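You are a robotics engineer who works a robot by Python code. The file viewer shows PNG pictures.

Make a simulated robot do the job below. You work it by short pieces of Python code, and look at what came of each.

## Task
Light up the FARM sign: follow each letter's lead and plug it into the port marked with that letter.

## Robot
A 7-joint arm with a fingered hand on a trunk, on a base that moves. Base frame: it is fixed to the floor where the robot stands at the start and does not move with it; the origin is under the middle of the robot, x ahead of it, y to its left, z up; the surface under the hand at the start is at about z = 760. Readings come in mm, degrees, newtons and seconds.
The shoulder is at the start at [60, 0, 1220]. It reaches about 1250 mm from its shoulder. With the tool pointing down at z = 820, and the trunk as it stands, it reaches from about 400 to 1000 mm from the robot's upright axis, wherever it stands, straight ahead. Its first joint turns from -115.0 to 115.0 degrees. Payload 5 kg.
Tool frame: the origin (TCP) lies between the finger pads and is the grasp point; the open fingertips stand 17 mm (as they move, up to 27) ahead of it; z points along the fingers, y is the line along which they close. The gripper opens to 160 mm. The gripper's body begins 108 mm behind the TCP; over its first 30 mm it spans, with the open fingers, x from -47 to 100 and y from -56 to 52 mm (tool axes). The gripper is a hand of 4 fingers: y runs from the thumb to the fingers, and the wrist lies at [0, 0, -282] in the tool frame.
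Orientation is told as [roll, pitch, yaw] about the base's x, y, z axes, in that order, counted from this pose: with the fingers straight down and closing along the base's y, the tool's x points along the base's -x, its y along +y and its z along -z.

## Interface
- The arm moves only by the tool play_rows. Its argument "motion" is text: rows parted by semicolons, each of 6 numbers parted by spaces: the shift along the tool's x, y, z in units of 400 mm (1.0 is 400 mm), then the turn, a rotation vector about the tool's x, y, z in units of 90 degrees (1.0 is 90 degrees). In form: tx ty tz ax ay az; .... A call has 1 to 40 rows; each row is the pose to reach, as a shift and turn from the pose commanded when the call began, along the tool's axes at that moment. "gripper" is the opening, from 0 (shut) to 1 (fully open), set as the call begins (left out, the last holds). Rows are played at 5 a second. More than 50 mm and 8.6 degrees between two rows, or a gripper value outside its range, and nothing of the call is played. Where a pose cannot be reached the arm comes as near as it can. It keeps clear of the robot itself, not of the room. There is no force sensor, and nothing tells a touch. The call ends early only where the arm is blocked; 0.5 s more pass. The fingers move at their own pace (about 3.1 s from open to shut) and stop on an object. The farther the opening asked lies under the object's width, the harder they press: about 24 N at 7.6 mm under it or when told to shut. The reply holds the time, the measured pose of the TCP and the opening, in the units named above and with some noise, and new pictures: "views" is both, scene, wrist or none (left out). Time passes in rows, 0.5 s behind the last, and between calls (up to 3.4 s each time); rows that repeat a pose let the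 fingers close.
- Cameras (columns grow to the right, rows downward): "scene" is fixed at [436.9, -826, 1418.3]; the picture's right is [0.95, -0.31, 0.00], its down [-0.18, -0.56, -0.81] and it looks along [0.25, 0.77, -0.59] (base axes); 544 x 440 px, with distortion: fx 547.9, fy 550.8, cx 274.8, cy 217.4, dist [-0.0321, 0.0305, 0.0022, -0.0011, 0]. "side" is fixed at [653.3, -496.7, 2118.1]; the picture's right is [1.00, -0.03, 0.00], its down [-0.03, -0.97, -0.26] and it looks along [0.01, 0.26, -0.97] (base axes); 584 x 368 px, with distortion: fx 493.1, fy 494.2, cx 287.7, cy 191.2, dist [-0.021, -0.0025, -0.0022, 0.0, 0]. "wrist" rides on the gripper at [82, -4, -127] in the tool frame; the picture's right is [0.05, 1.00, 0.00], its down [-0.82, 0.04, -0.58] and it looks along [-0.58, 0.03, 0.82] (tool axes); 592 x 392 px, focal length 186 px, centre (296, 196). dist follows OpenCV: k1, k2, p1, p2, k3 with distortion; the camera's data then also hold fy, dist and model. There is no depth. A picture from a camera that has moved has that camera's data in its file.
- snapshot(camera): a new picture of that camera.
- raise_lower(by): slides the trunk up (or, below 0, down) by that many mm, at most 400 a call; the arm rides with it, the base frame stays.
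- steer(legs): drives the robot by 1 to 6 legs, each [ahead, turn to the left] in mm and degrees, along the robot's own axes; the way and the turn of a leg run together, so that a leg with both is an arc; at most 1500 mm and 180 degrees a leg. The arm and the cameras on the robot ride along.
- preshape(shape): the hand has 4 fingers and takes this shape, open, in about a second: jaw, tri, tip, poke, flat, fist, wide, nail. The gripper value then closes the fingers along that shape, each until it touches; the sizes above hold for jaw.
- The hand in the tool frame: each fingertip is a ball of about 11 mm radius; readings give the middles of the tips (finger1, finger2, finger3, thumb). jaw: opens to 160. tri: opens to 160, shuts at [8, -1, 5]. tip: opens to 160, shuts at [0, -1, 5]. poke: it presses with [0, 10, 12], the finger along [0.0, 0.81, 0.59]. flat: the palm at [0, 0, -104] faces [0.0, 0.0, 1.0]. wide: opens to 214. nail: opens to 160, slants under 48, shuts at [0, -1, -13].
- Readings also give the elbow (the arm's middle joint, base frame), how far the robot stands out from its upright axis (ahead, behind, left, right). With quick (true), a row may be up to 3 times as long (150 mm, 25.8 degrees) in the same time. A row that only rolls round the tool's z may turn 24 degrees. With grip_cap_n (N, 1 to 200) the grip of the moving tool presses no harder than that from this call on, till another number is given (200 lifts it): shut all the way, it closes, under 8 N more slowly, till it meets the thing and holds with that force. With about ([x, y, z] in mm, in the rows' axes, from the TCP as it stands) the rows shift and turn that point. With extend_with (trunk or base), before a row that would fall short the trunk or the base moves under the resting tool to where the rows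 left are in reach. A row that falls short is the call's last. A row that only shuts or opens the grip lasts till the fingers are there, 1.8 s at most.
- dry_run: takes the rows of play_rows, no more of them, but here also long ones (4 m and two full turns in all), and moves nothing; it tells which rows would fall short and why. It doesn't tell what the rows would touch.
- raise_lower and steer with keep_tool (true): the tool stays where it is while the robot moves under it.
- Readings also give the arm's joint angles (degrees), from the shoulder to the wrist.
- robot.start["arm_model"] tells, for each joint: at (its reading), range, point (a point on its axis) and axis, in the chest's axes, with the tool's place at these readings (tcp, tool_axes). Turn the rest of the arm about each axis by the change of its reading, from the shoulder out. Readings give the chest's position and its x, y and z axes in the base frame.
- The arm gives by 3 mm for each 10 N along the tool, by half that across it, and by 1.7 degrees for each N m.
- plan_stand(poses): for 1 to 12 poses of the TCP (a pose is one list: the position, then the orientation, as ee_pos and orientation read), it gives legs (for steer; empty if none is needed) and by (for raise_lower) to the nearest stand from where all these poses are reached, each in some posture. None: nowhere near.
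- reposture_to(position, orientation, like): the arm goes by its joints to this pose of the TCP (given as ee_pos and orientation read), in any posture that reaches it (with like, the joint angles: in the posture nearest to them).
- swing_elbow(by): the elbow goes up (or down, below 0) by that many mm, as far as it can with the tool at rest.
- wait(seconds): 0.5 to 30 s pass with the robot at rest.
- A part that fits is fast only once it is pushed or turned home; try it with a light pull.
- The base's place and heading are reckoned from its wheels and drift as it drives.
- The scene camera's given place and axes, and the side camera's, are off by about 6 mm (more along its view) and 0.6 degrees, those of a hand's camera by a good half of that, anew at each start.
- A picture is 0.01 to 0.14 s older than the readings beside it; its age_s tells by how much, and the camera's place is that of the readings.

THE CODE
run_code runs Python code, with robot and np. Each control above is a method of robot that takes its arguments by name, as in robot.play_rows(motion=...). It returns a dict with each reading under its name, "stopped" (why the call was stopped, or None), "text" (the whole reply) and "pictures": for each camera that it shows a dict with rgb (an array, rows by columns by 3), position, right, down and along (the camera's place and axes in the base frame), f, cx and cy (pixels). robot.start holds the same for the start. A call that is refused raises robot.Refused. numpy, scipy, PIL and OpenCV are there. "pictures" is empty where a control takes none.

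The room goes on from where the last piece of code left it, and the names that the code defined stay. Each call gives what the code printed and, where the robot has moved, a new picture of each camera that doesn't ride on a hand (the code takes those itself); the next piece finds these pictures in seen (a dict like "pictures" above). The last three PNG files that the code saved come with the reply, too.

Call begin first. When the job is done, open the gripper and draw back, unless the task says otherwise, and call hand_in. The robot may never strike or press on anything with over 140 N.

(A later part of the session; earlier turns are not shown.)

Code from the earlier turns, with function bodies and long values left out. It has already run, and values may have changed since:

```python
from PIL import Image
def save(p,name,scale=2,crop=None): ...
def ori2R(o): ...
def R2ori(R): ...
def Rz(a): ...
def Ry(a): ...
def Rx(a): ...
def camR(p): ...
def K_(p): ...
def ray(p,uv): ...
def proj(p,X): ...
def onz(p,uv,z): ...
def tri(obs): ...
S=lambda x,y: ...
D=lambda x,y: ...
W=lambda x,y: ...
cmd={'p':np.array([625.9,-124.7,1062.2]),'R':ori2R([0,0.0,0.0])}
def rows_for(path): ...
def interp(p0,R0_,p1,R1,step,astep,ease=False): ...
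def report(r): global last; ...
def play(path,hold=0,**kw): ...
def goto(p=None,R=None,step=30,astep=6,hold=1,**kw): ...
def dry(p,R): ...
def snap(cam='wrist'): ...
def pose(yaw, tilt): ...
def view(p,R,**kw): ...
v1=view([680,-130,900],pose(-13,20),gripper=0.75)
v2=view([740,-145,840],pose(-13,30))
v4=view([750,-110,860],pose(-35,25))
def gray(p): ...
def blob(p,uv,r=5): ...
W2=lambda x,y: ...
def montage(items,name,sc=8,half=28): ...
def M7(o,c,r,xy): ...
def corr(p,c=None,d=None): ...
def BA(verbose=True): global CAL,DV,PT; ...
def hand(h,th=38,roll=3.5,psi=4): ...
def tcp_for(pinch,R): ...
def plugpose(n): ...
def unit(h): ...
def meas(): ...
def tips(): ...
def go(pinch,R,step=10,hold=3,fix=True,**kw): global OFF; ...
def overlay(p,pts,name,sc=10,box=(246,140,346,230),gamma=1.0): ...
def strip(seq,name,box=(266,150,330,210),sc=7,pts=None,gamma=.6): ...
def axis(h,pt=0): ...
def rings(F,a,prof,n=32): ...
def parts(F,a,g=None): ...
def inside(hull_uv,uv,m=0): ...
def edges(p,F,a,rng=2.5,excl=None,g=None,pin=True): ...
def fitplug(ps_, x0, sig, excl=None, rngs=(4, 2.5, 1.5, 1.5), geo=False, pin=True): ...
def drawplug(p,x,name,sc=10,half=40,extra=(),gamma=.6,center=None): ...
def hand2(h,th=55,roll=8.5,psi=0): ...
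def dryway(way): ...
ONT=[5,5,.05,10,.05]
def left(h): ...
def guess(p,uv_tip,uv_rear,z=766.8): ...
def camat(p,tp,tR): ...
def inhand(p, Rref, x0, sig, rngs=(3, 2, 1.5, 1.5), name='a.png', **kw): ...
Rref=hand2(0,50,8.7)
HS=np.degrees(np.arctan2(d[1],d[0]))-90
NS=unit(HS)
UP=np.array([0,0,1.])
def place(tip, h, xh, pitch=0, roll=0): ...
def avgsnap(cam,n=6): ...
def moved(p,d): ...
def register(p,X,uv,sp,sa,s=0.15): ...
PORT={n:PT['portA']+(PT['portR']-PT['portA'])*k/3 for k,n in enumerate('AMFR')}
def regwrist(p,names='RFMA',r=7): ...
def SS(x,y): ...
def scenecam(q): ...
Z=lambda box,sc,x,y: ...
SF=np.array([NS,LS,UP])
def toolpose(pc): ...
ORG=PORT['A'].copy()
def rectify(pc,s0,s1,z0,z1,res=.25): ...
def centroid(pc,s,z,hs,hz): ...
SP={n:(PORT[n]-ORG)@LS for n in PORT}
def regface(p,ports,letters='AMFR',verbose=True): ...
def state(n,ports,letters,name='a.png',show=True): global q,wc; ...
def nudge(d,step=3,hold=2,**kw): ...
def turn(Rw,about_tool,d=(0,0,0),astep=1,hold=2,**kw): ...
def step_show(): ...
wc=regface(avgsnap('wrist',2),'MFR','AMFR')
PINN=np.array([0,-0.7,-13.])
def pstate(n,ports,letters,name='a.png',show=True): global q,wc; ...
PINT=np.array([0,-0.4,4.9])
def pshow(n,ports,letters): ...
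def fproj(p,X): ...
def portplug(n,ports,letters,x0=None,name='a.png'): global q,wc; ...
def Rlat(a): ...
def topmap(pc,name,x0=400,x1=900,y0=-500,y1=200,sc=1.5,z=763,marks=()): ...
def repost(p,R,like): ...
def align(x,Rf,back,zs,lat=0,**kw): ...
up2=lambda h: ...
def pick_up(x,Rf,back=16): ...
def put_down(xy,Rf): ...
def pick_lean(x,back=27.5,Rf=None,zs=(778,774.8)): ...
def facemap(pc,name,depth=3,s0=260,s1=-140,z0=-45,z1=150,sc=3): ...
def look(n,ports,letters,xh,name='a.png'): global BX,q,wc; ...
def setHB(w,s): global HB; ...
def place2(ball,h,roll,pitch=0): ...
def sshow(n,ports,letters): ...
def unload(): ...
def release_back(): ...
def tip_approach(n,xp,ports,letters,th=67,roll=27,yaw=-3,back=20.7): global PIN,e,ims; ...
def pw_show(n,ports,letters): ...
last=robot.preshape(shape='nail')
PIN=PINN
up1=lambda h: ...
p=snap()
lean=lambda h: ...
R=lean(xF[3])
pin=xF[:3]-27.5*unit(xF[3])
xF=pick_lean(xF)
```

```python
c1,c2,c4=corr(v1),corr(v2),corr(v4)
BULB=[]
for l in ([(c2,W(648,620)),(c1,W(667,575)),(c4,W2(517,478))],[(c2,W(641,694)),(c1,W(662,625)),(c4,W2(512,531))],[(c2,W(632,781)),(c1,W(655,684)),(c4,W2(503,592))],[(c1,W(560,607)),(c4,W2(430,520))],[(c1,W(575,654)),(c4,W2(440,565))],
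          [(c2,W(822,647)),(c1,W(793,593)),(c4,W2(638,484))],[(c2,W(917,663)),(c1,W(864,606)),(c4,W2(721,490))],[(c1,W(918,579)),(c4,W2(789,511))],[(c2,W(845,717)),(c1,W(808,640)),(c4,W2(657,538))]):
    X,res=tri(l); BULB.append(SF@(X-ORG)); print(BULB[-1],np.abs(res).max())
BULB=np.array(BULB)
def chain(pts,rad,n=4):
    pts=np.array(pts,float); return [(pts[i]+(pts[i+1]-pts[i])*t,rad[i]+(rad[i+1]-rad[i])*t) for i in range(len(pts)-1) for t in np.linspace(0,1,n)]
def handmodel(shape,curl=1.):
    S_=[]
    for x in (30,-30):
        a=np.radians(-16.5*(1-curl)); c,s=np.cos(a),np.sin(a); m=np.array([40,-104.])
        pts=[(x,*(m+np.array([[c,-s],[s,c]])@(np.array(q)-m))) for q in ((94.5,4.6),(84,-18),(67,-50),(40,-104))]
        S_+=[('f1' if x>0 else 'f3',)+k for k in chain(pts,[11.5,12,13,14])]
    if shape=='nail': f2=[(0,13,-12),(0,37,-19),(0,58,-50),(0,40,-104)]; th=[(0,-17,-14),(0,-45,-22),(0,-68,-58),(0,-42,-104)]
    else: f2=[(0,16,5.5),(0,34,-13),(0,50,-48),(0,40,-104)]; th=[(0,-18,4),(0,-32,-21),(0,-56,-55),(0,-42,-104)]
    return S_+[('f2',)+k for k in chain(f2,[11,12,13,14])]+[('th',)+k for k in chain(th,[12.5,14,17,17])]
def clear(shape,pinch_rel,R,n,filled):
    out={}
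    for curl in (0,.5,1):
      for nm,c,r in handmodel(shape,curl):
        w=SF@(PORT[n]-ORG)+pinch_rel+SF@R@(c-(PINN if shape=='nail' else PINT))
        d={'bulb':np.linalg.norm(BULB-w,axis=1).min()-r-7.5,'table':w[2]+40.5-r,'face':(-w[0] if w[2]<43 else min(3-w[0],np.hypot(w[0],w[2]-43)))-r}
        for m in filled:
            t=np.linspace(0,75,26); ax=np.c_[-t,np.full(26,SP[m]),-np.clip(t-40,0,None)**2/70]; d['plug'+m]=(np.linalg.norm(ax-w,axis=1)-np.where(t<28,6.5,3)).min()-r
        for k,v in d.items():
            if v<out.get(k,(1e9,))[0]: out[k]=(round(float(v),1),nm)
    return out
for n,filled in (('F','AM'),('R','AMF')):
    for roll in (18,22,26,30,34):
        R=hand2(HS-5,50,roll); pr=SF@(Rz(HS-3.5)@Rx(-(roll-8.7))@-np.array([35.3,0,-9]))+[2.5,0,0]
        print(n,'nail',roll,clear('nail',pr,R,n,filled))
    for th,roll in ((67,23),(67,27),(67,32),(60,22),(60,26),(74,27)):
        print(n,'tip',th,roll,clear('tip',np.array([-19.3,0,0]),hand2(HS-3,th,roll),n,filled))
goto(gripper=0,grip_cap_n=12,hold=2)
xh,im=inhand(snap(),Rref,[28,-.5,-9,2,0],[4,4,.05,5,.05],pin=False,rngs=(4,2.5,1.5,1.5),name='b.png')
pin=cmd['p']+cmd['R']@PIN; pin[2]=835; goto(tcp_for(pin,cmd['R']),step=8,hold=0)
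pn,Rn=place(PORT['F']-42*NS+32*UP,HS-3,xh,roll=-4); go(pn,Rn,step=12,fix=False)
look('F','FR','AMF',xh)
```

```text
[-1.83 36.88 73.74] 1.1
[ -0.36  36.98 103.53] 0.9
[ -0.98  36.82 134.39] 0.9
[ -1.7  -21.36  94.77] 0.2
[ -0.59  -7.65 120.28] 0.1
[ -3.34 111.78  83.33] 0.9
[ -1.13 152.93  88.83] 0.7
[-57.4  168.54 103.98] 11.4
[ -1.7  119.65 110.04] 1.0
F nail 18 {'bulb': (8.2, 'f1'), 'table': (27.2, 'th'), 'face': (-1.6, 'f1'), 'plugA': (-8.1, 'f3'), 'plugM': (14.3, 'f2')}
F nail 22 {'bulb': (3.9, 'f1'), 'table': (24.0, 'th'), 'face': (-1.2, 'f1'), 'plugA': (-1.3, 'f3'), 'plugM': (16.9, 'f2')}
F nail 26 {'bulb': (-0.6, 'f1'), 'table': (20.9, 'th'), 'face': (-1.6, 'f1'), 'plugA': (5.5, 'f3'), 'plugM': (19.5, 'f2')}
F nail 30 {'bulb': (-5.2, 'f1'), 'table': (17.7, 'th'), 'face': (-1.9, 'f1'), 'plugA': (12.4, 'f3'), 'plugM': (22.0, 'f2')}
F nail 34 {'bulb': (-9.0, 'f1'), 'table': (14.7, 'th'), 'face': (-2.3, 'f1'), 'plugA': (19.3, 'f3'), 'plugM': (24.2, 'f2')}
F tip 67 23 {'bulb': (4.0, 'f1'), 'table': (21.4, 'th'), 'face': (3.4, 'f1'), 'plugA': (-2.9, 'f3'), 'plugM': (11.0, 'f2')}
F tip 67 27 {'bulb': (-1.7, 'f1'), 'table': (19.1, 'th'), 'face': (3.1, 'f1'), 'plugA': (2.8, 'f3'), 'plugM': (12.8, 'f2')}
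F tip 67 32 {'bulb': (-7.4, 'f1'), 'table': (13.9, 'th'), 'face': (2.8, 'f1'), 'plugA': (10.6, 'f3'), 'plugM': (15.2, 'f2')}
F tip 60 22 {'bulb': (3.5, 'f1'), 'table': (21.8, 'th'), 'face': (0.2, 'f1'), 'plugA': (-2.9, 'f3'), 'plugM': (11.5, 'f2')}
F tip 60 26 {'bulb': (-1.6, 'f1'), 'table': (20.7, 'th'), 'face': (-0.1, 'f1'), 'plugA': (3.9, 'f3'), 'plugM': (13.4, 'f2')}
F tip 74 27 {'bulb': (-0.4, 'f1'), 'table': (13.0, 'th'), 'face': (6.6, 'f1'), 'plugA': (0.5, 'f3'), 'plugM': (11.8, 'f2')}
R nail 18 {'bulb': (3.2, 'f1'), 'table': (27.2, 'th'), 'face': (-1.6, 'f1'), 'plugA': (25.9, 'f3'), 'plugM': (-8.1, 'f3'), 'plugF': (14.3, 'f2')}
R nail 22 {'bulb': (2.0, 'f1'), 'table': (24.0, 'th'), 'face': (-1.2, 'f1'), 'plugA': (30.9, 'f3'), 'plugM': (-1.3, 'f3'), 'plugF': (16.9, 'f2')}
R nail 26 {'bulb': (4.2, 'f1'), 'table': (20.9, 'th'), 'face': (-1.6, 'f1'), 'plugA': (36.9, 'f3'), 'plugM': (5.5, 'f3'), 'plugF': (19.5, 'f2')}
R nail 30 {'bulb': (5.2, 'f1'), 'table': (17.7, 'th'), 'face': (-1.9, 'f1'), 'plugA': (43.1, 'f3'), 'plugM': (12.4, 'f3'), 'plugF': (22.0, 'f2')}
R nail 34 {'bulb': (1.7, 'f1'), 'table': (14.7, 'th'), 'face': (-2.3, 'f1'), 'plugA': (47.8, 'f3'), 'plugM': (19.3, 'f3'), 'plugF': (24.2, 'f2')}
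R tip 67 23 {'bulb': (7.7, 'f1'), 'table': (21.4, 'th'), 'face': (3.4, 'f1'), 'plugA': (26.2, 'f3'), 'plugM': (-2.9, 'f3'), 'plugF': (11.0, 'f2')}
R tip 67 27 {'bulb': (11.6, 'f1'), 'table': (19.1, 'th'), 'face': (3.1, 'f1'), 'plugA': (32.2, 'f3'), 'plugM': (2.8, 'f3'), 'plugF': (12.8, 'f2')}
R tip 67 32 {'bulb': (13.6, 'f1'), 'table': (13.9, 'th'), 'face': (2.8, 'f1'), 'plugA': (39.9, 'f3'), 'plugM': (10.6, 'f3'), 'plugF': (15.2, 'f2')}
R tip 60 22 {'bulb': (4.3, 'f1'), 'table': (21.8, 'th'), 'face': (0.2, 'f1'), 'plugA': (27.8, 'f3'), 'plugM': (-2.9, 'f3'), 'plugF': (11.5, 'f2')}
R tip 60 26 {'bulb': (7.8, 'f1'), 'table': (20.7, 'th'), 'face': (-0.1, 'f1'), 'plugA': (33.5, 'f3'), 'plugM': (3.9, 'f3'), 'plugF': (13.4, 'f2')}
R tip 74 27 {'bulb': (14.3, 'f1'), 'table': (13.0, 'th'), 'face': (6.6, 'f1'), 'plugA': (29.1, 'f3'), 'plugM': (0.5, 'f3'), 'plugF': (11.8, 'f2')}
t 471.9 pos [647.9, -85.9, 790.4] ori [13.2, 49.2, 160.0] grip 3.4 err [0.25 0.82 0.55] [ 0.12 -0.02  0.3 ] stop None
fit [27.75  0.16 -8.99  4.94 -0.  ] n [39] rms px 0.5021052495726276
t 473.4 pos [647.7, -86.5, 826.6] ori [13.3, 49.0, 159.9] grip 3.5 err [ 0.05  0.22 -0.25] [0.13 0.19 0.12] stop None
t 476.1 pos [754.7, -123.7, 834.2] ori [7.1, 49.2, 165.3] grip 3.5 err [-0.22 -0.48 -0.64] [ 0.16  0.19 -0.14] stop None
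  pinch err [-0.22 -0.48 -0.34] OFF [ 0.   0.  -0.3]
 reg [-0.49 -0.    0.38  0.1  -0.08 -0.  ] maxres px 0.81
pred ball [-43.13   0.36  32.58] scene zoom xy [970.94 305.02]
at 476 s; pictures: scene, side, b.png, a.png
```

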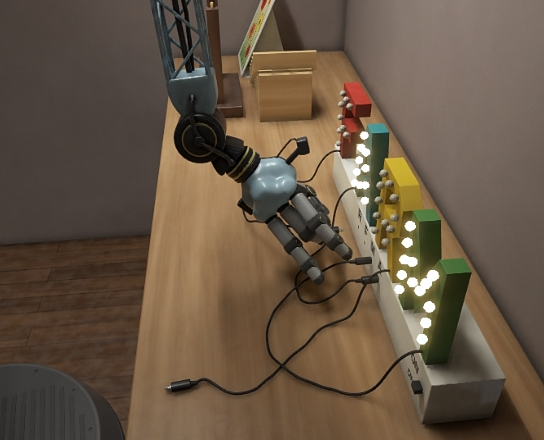

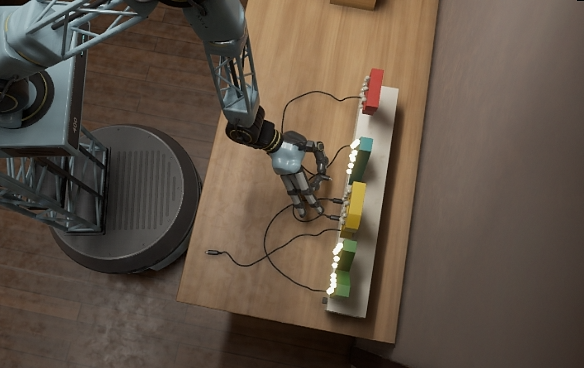

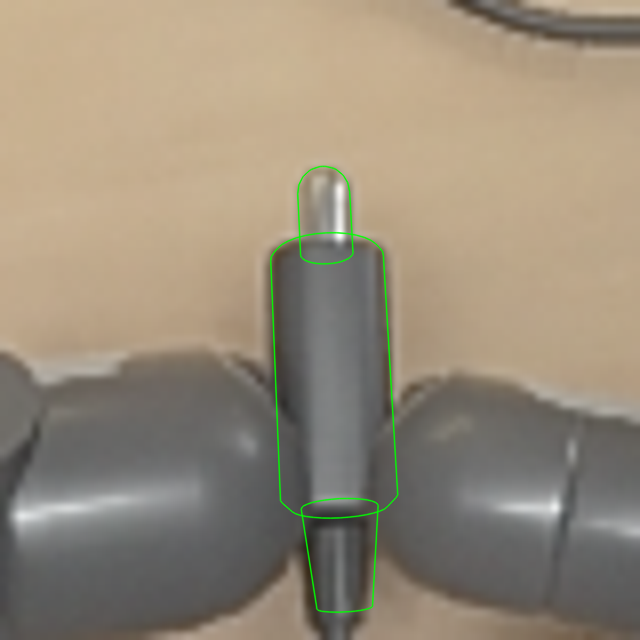

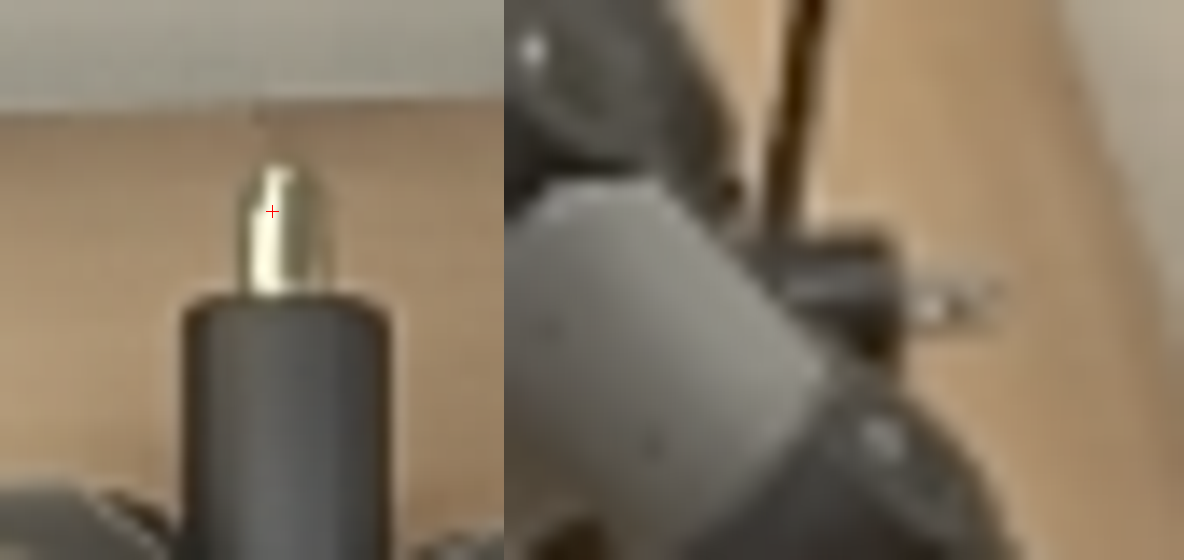

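```python
BULB=np.delete(BULB,7,0)
xh,im=inhand(wc if False else snap(),Rref,[28,-.5,-9,2.7,0],[4,4,.05,5,.05],pin=False,rngs=(2.5,1.5,1.5),name='c.png')
setHB((286,206),(973,300))
RL=23.3-8.7
pn,Rn=place2(PORT['F']-38*NS+25*UP,HS-4,RL); go(pn,Rn,step=6,fix=False,hold=0)
pn,Rn=place2(PORT['F']-20*NS+10*UP,HS-4,RL); go(pn,Rn,step=5,fix=False,hold=0)
pn,Rn=place2(PORT['F']-14*NS,HS-4,RL); go(pn,Rn,step=4,fix=False)
e=state('F','FR','AMF',show=False)
nudge(np.array([-7,0,0])-e,step=3,hold=3); e=state('F','R','AMF'); save(wc,'b.png',2)
```

```text
fit [27.79 -0.26 -8.99  3.33 -0.  ] n [39] rms px 0.36882575009995666
HB [34.49  0.1  -7.88] [array([-0. , -0.1]), array([-0.1,  0. ])] model [34.58  0.13 -8.99]
t 477.4 pos [762.2, -123.7, 827.5] ori [33.9, 45.4, -174.1] grip 2.8 err [0.57 0.71 0.56] [ 0.27  0.11 -0.11] stop None
  pinch err [0.57 0.71 0.86] OFF [ 0.   0.  -0.3]
t 478.8 pos [778.8, -127.2, 811.8] ori [34.0, 45.4, -174.1] grip 3.6 err [-0.43  0.97 -0.14] [ 0.2   0.1  -0.18] stop None
  pinch err [-0.43  0.97  0.16] OFF [ 0.   0.  -0.3]
t 480.1 pos [784.5, -129.3, 801.2] ori [34.0, 45.4, -174.1] grip 3.6 err [-0.6   0.13 -0.74] [ 0.2   0.1  -0.18] stop None
  pinch err [-0.6   0.13 -0.44] OFF [ 0.   0.  -0.3]
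 reg [ 0.6   1.75  0.24 -0.03 -0.22 -0.06] maxres px 0.61
 ball rel port [-12.97   0.58   0.25] finger1 [-27.93 -81.3   58.09]
t 481.6 pos [792.2, -130.3, 801.3] ori [34.0, 45.4, -174.1] grip 3.6 err [ 1.38  0.94 -0.39] [ 0.2   0.1  -0.18] stop None
 reg [ 0.1   0.36 -0.36 -0.07 -0.11 -0.08] maxres px 0.81
 ball rel port [-6.77  0.28  0.35] finger1 [-21.66 -81.48  58.37]
 boxes (np.int64(336), np.int64(224)) (np.int64(271), np.int64(139))
at 482 s; pictures: scene, side, c.png, a.png, b.png
```

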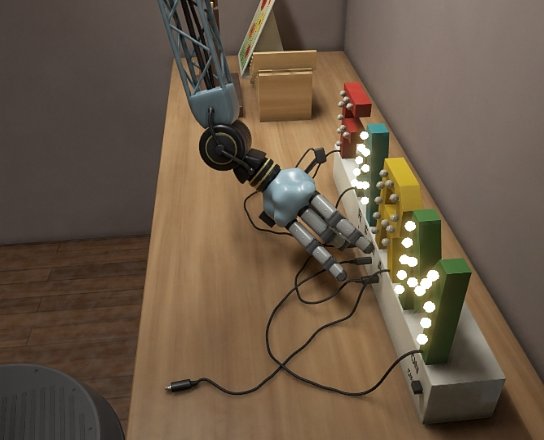

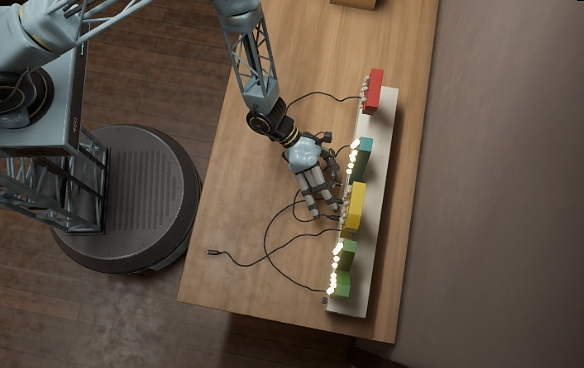

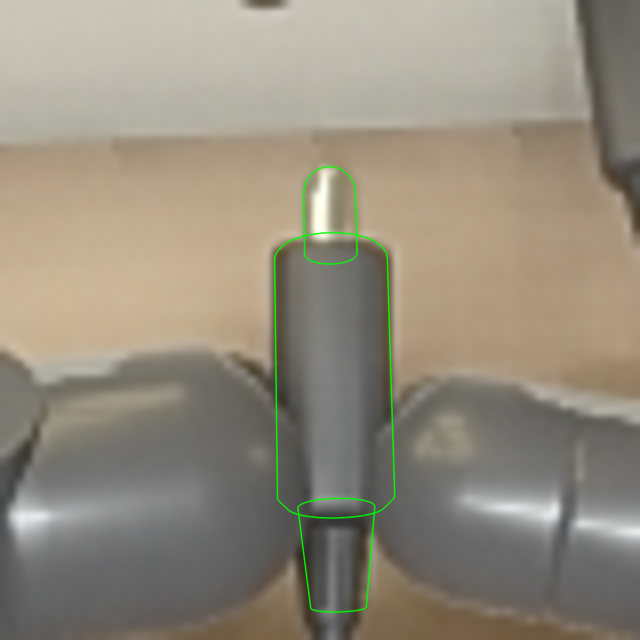

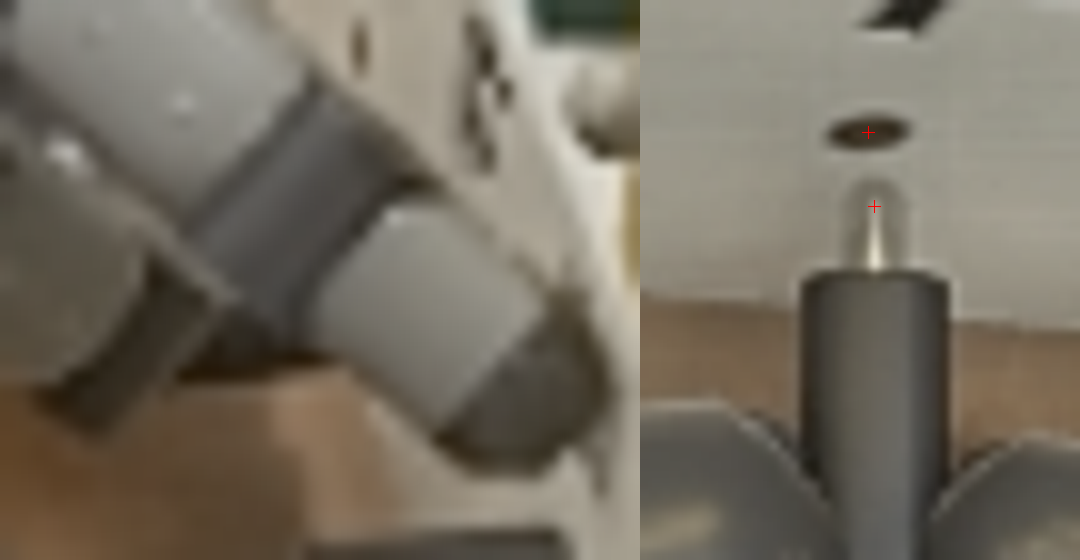

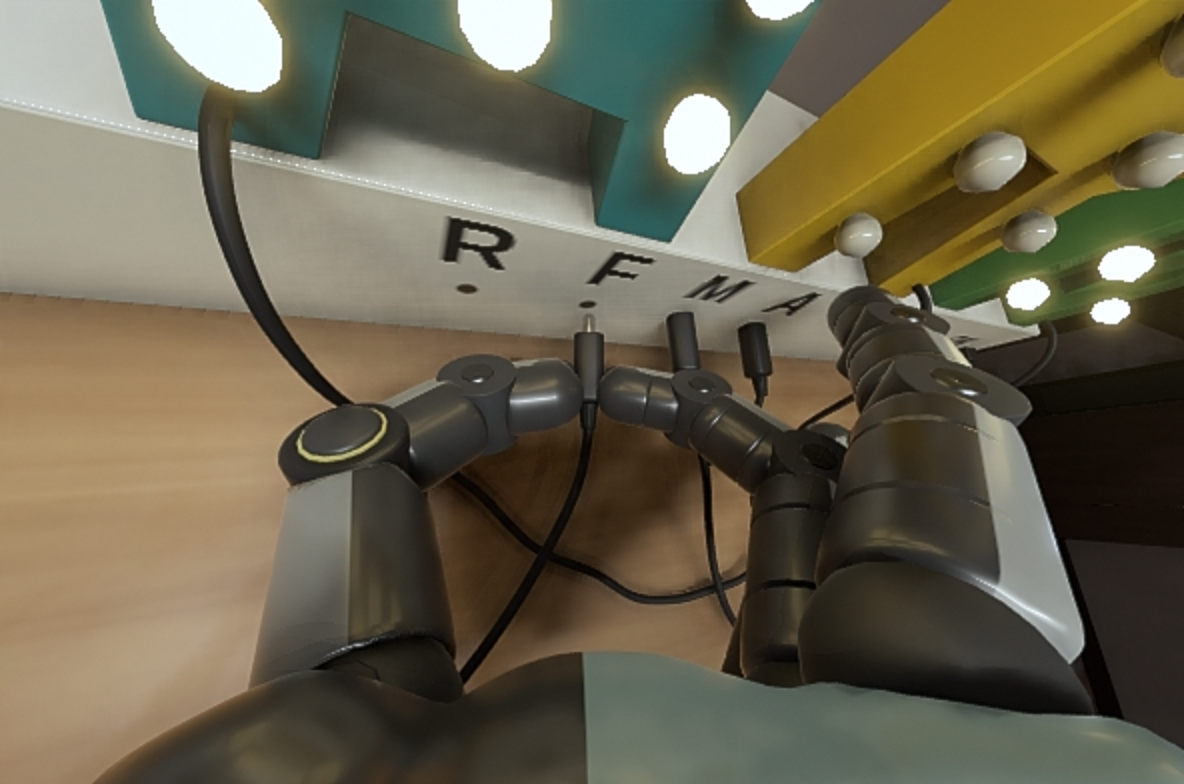

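```python
ims=[]
nudge([4.3,0,-.3],step=1.5,gripper=0,grip_cap_n=200,hold=4); e=sshow('F','R','AMF')
nudge([3.5,0,0],step=1.2); e=sshow('F','R','AMF')
nudge([3,0,0],step=1); e=sshow('F','R','AMF')
Image.fromarray(np.hstack(ims)).save('a.png')
```

```text
t 483.1 pos [794.9, -132.7, 800.5] ori [34.0, 45.4, -174.1] grip 3.4 err [-0.13 -0.56 -0.89] [ 0.2   0.1  -0.18] stop None
 reg [ 1.47 -0.61 -0.84  0.73 -0.21  0.  ] maxres px 2.26
 ball rel port [-1.68  0.12 -2.04] finger1 [-15.06 -81.22  52.83]
 boxes (np.int64(336), np.int64(224)) (np.int64(271), np.int64(139))
t 484.5 pos [797.0, -132.0, 801.0] ori [34.0, 45.4, -174.1] grip 2.7 err [-1.45  0.87 -0.39] [ 0.2   0.1  -0.18] stop None
 reg [ 1.02 -0.43 -2.19  0.56 -0.16  0.04] maxres px 1.92
 ball rel port [ 0.52  0.41 -2.04] finger1 [-12.85 -80.87  52.93]
 boxes (np.int64(336), np.int64(224)) (np.int64(271), np.int64(139))
t 485.6 pos [798.8, -131.0, 800.5] ori [34.0, 45.3, -174.1] grip 2.1 err [-2.58  2.5  -0.89] [ 0.19  0.2  -0.18] stop None
 reg [ 0.09 -0.88 -0.52  0.6  -0.15 -0.01] maxres px 1.4
 ball rel port [ 1.35  0.87 -1.42] finger1 [-11.96 -80.36  53.64]
 boxes (np.int64(336), np.int64(224)) (np.int64(271), np.int64(139))
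at 486 s; pictures: scene, side, a.png
```

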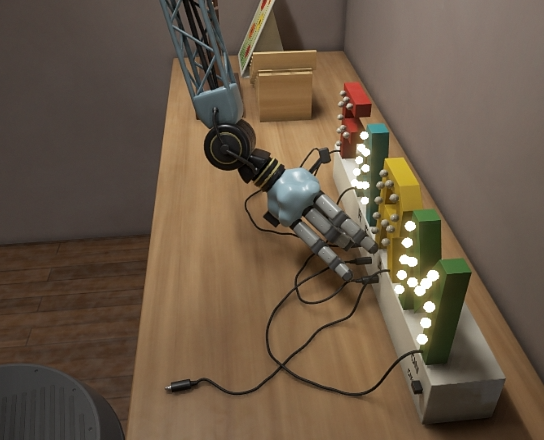

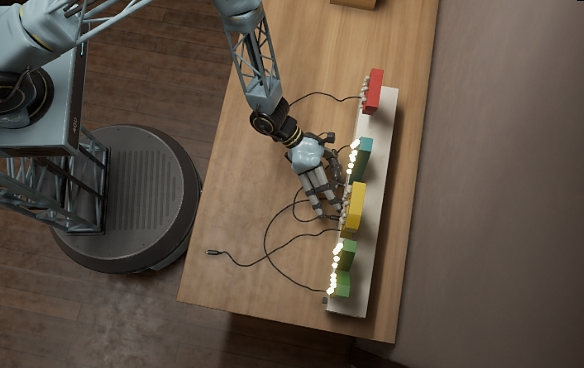

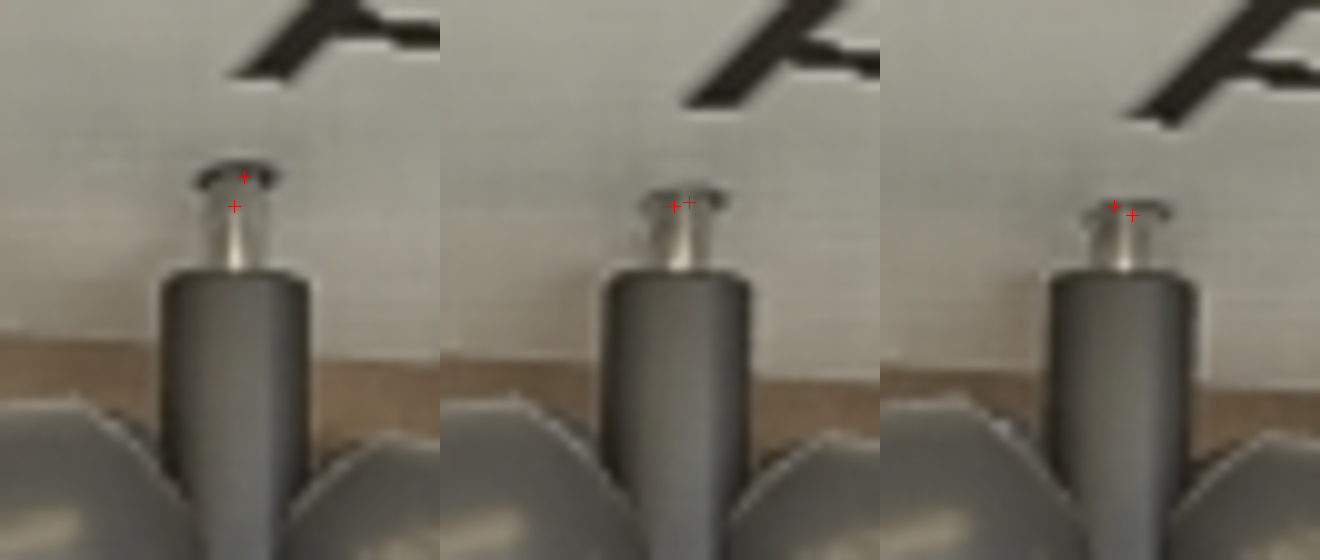

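```python
ims=[]
e=sshow('F','R','MFR')
nudge([2,-0.8,0.4],step=1); e=sshow('F','R','MFR')
nudge([1.5,0,0],step=1); e=sshow('F','R','MFR'); print(last['fingertips'])
Image.fromarray(np.hstack(ims)).save('a.png')
```

```text
reg [-0.27  0.69 -0.34  0.02 -0.21 -0.15] maxres px 0.65
 ball rel port [ 0.91  0.92 -0.41] finger1 [-12.76 -79.74  55.4 ]
 boxes (np.int64(336), np.int64(224)) (np.int64(271), np.int64(139))
t 486.7 pos [800.0, -131.9, 800.9] ori [33.8, 45.2, -174.1] grip 2.1 err [-3.17  2.8  -0.89] [ 0.32  0.32 -0.04] stop None
 reg [-0.21  0.39 -0.58 -0.07 -0.33 -0.02] maxres px 0.71
 ball rel port [1.85 0.49 0.42] finger1 [-11.6  -80.1   56.38]
 boxes (np.int64(336), np.int64(224)) (np.int64(271), np.int64(139))
t 487.6 pos [801.8, -132.7, 803.0] ori [34.0, 45.3, -174.2] grip 2.1 err [-2.84  2.31  1.21] [ 0.19  0.2  -0.28] stop None
 reg [-0.3   0.36 -0.6  -0.02 -0.21 -0.22] maxres px 0.96
 ball rel port [4.85 0.41 0.56] finger1 [ -8.79 -80.15  56.51]
 boxes (np.int64(336), np.int64(224)) (np.int64(271), np.int64(139))
[[29.6, 95.1, 4.2], [0.1, 11.8, -11.1], [-30.4, 102.5, 1.8], [0.3, -15.6, -12.9]]
at 488 s; pictures: scene, side, a.png
```

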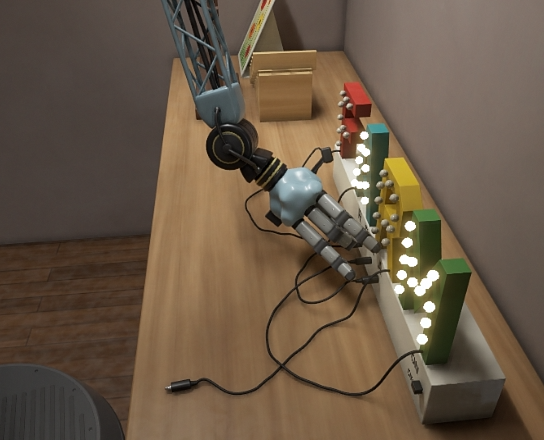

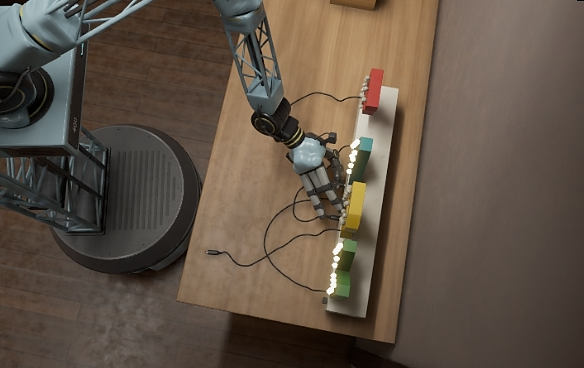

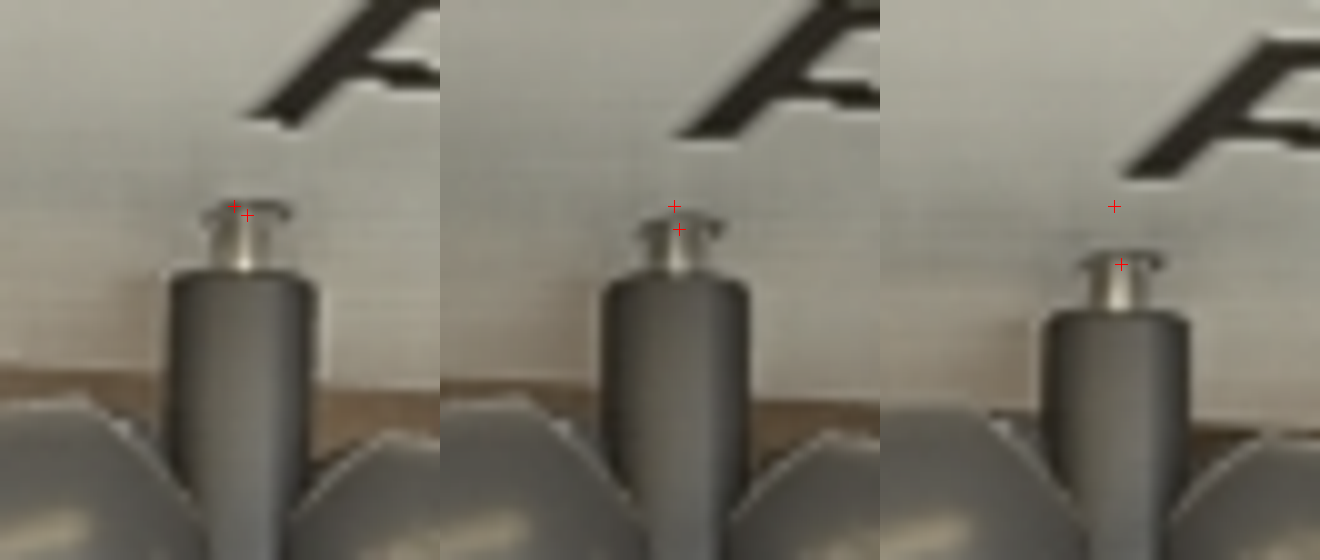

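```python
nudge([-3.2,0.8,0],step=2); release_back()
xp=portplug('F','R','AMFR',[*(PORT['F']-5.3*NS-.5*UP),HS-2,3]); save(wc,'b.png',2)
```

```text
t 489.0 pos [801.6, -132.5, 803.3] ori [34.0, 45.4, -174.0] grip 0.5 err [-0.08  1.06  1.51] [ 0.2   0.1  -0.08] stop None
t 491.1 pos [801.3, -132.4, 803.0] ori [34.0, 45.4, -174.1] grip 20.3 err [-0.38  1.16  1.21] [ 0.2   0.1  -0.18] stop None
t 492.6 pos [793.4, -127.3, 830.0] ori [34.0, 45.4, -174.1] grip 20.3 err [0.67 0.26 0.21] [ 0.2   0.1  -0.18] stop None
t 494.4 pos [737.7, -116.8, 854.4] ori [34.0, 45.4, -174.1] grip 20.3 err [-1.25 -0.73 -0.39] [ 0.2   0.1  -0.18] stop None
 reg [-0.19  0.24 -0.09  0.17 -0.13  0.  ] maxres px 0.4
fit [ 817.62 -137.24  801.7   -15.23    8.14] n [50, 29] rms px 0.417763203203207
 front [-5.16  0.19 -0.05] rear [-31.65   1.66  -3.84] ball [ 1.56 -0.18  0.91] yaw -3.1654450412070734 pitch 8.141641932056597
at 494 s; pictures: scene, side, a.png, b.png
```

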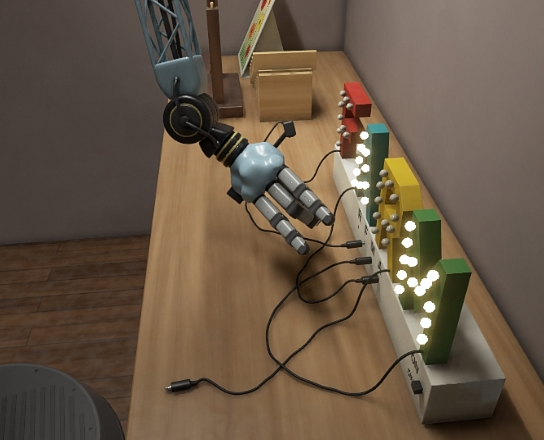

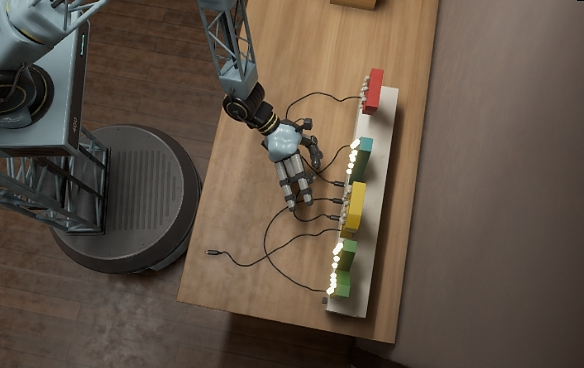

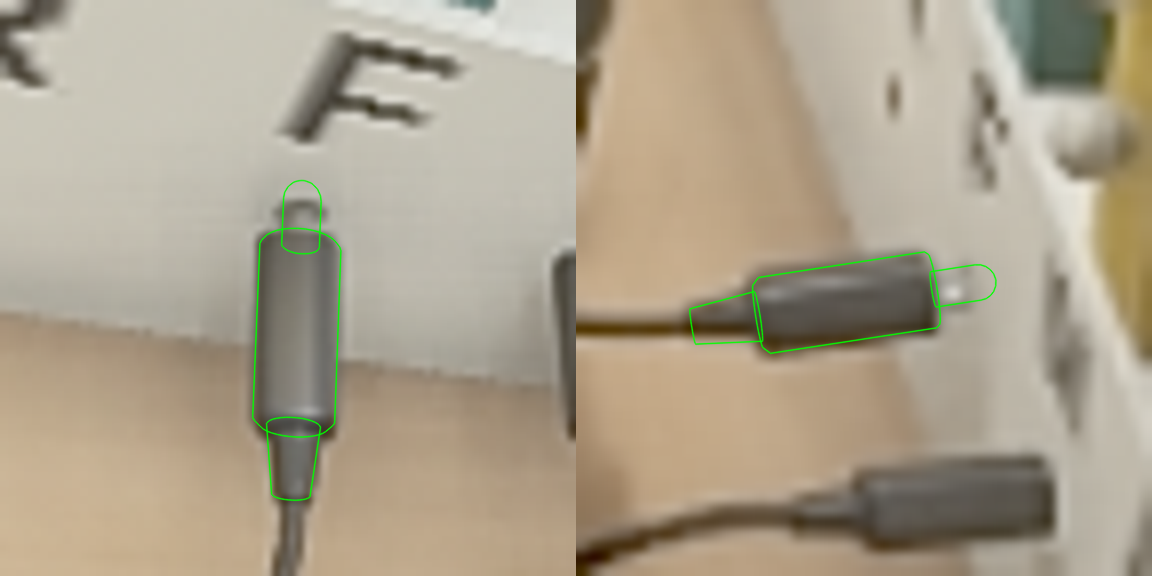

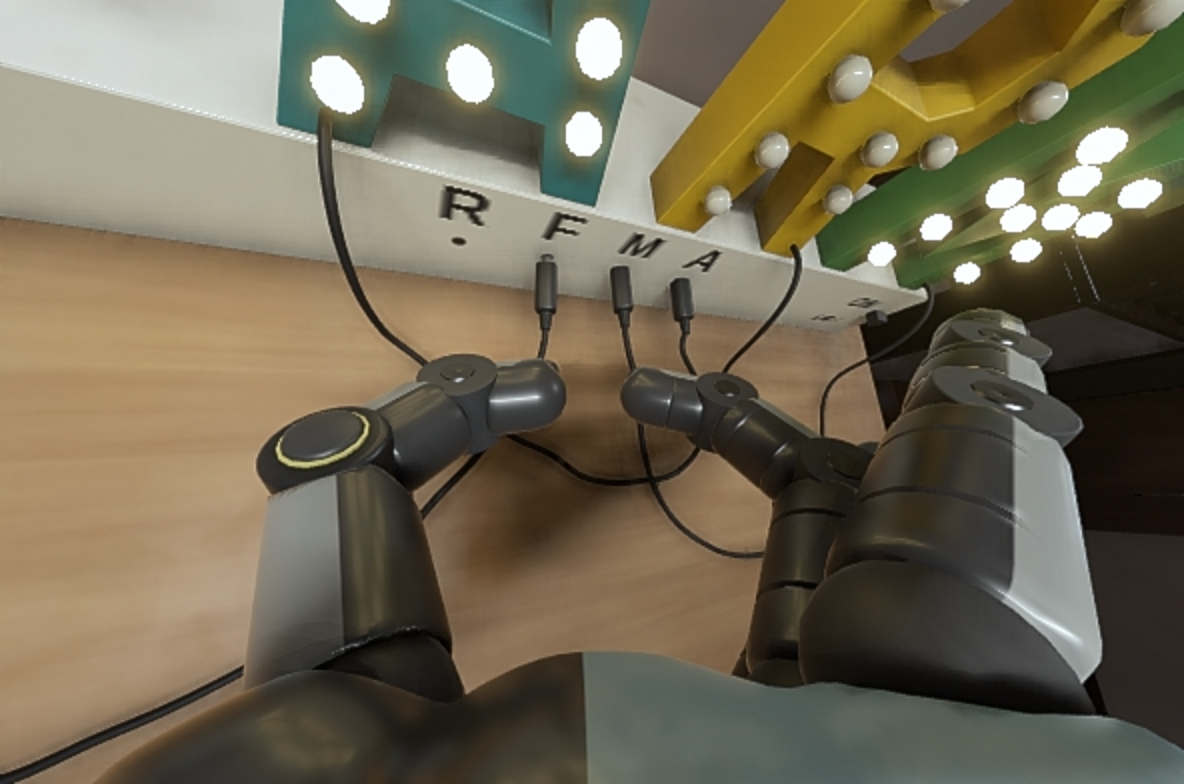

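```python
print(clear('tip',np.array([-25.7,1.3,-3.0]),hand2(HS-5,72,25),'F','AM'),clear('tip',np.array([-19.3,0,-.3]),Rlat(5)@hand2(HS-3.5,72,24.5),'F','AM'))
tip_approach('F',xp,'R','MFR',th=72,roll=24.5,yaw=-5)
```

```text
{'bulb': (8.5, 'f1'), 'table': (13.8, 'th'), 'face': (12.7, 'th'), 'plugA': (-2.9, 'f3'), 'plugM': (13.0, 'f2')} {'bulb': (0.3, 'f1'), 'table': (20.7, 'th'), 'face': (0.7, 'f1'), 'plugA': (-2.1, 'f3'), 'plugM': (11.3, 'f2')}
target [-25.62   1.32  -2.98]
t 495.2 pos [728.8, -113.8, 855.2] ori [34.0, 45.4, -174.1] grip 20.3 err [-0.37  0.18  0.41] [ 0.2   0.1  -0.18] stop None
t 502.1 pos [729.0, -114.0, 855.0] ori [34.0, 45.4, -174.1] grip 21.5 err [-0.17 -0.02  0.21] [ 0.2   0.1  -0.18] stop None
t 503.9 pos [767.2, -106.0, 839.0] ori [55.5, 59.6, -145.5] grip 21.5 err [-0.57  0.94  0.17] [-0.04  0.38 -0.05] stop None
  pinch err [-0.57  0.94  0.47] OFF [ 0.   0.  -0.3]
t 505.8 pos [789.5, -122.2, 815.2] ori [55.5, 59.7, -145.5] grip 21.5 err [0.51 0.3  0.03] [ 0.02  0.29 -0.05] stop None
  pinch err [0.51 0.3  0.33] OFF [ 0.   0.  -0.3]
[-24.3, 74.6, -25.8, 116.0, 30.3, -65.8, 91.3]
 reg [ 0.4   0.5  -0.13 -0.1  -0.13  0.01] maxres px 0.97
 pinch rel port [-30.18   8.92  11.58] finger1 [-48.58 -89.3   95.28]
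t 507.5 pos [791.1, -130.8, 800.6] ori [55.5, 59.7, -145.5] grip 21.5 err [-0.75  0.08 -0.01] [ 0.02  0.29 -0.05] stop None
 reg [ 0.22  1.34 -0.14 -0.08 -0.13 -0.01] maxres px 1.03
 pinch rel port [-26.05   1.29  -2.54] finger1 [-44.34 -96.91  81.2 ]
at 508 s; pictures: scene, side, a.png, b.png
```

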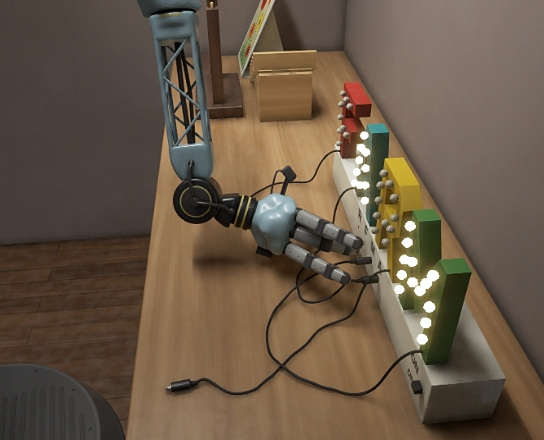

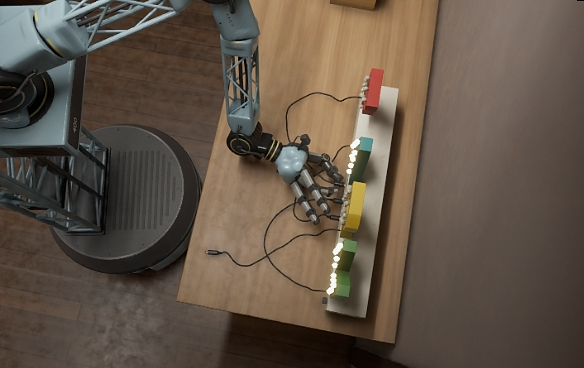

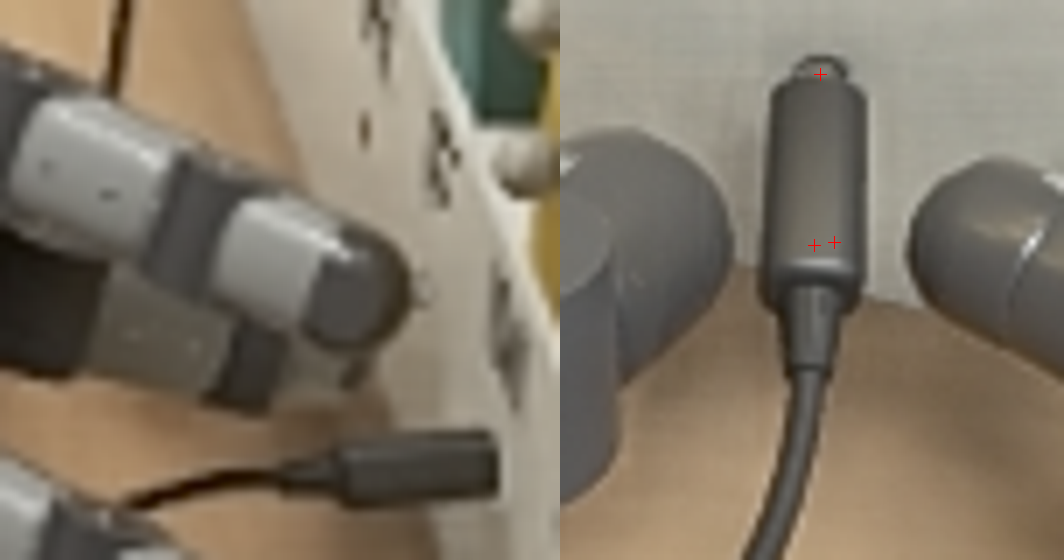

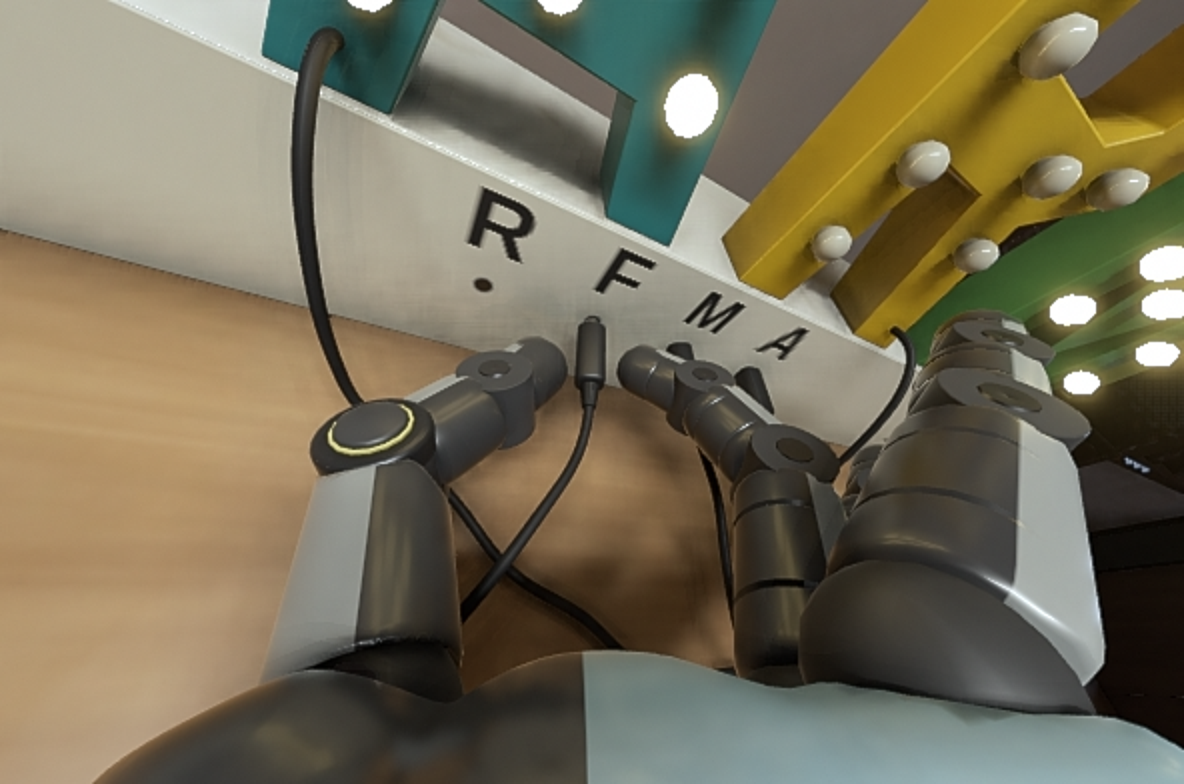

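```python
ims=[]
nudge([0.2,0.6,-0.4],hold=1)
goto(gripper=0,hold=7); print(last['fingertips']); e=pw_show('F','R','MFR')
turn(Rlat(2),PINT,(1.5,-1.2,2.8)); e=pw_show('F','R','MFR')
nudge([4,0,0],step=1); e=pw_show('F','R','MFR')
nudge([2.5,0,0],step=1); e=pw_show('F','R','MFR')
Image.fromarray(np.hstack(ims)).save('a.png')
```

```text
t 508.0 pos [792.7, -129.7, 799.3] ori [55.5, 59.7, -145.5] grip 21.5 err [ 0.53  0.64 -0.91] [ 0.02  0.29 -0.05] stop None
t 510.6 pos [793.1, -130.2, 799.4] ori [55.5, 59.7, -145.6] grip 10.3 err [ 0.93  0.14 -0.81] [ 0.02  0.29 -0.15] stop None
[[29.7, 95.0, 3.9], [0.5, 13.6, 4.8], [-29.8, 97.7, 3.8], [0.3, -15.3, 2.8]]
 reg [-0.32  0.8  -0.17  0.   -0.05 -0.04] maxres px 0.22
 pinch rel port [-25.25   2.18  -3.56] finger1 [-23.58 -73.24  61.97]
t 511.7 pos [792.7, -131.5, 802.2] ori [52.7, 58.5, -147.8] grip 10.0 err [-0.75  0.33 -0.97] [0.14 0.13 0.05] stop None
 reg [-0.65  1.93  0.09  0.1  -0.08 -0.09] maxres px 0.69
 pinch rel port [-25.27   1.22  -1.  ] finger1 [-21.33 -74.26  64.35]
t 513.2 pos [792.9, -130.4, 801.5] ori [52.6, 58.4, -147.9] grip 10.2 err [-4.46  2.27 -1.67] [0.13 0.24 0.04] stop None
 reg [-0.8   1.44  0.53 -0.01 -0.08 -0.05] maxres px 0.49
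 pinch rel port [-23.95   1.35  -1.25] finger1 [-19.99 -74.18  64.05]
t 514.3 pos [794.2, -131.7, 803.3] ori [52.6, 58.4, -147.9] grip 10.3 err [-5.6   1.49  0.13] [0.13 0.24 0.04] stop None
 reg [-0.47  0.27  0.31 -0.09 -0.15 -0.04] maxres px 0.89
 pinch rel port [-23.05   1.32  -0.99] finger1 [-19.15 -74.02  64.53]
at 514 s; pictures: scene, side, a.png
```

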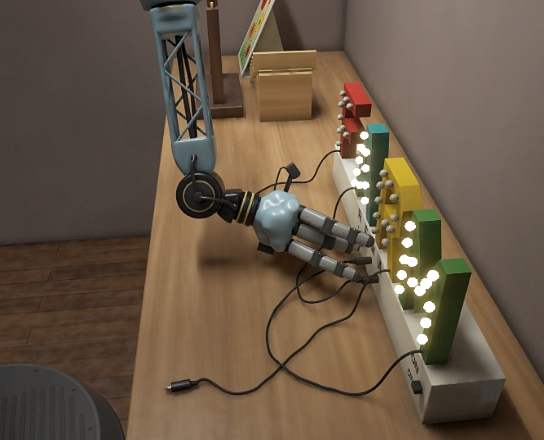

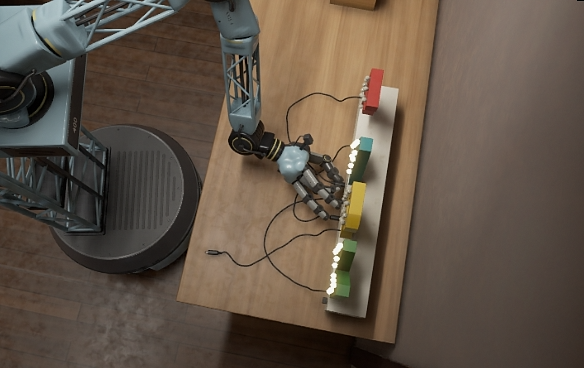

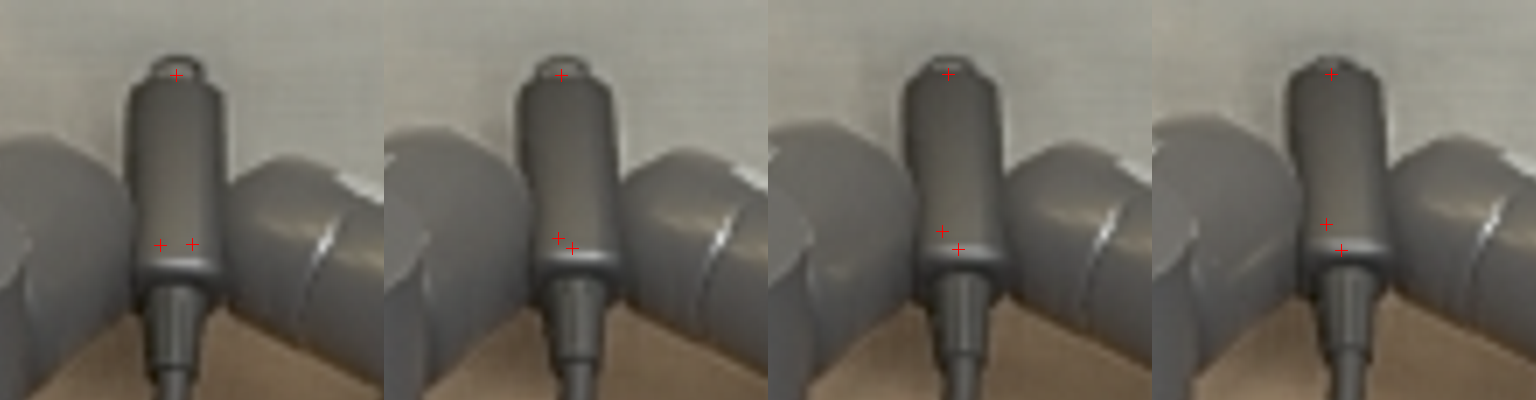

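```python
ims=[]; nudge([2,0,0],step=1); pw_show('F','R','MFR')
```

```text
t 515.4 pos [798.8, -131.4, 801.6] ori [52.7, 58.4, -147.8] grip 10.3 err [-2.96  2.21 -1.57] [0.09 0.21 0.05] stop None
 reg [ 0.16  1.13 -0.27 -0.12 -0.15 -0.  ] maxres px 0.76
 pinch rel port [-19.72   1.29  -1.2 ] finger1 [-15.74 -74.08  64.28]
at 515 s; pictures: scene, side, a.png
```

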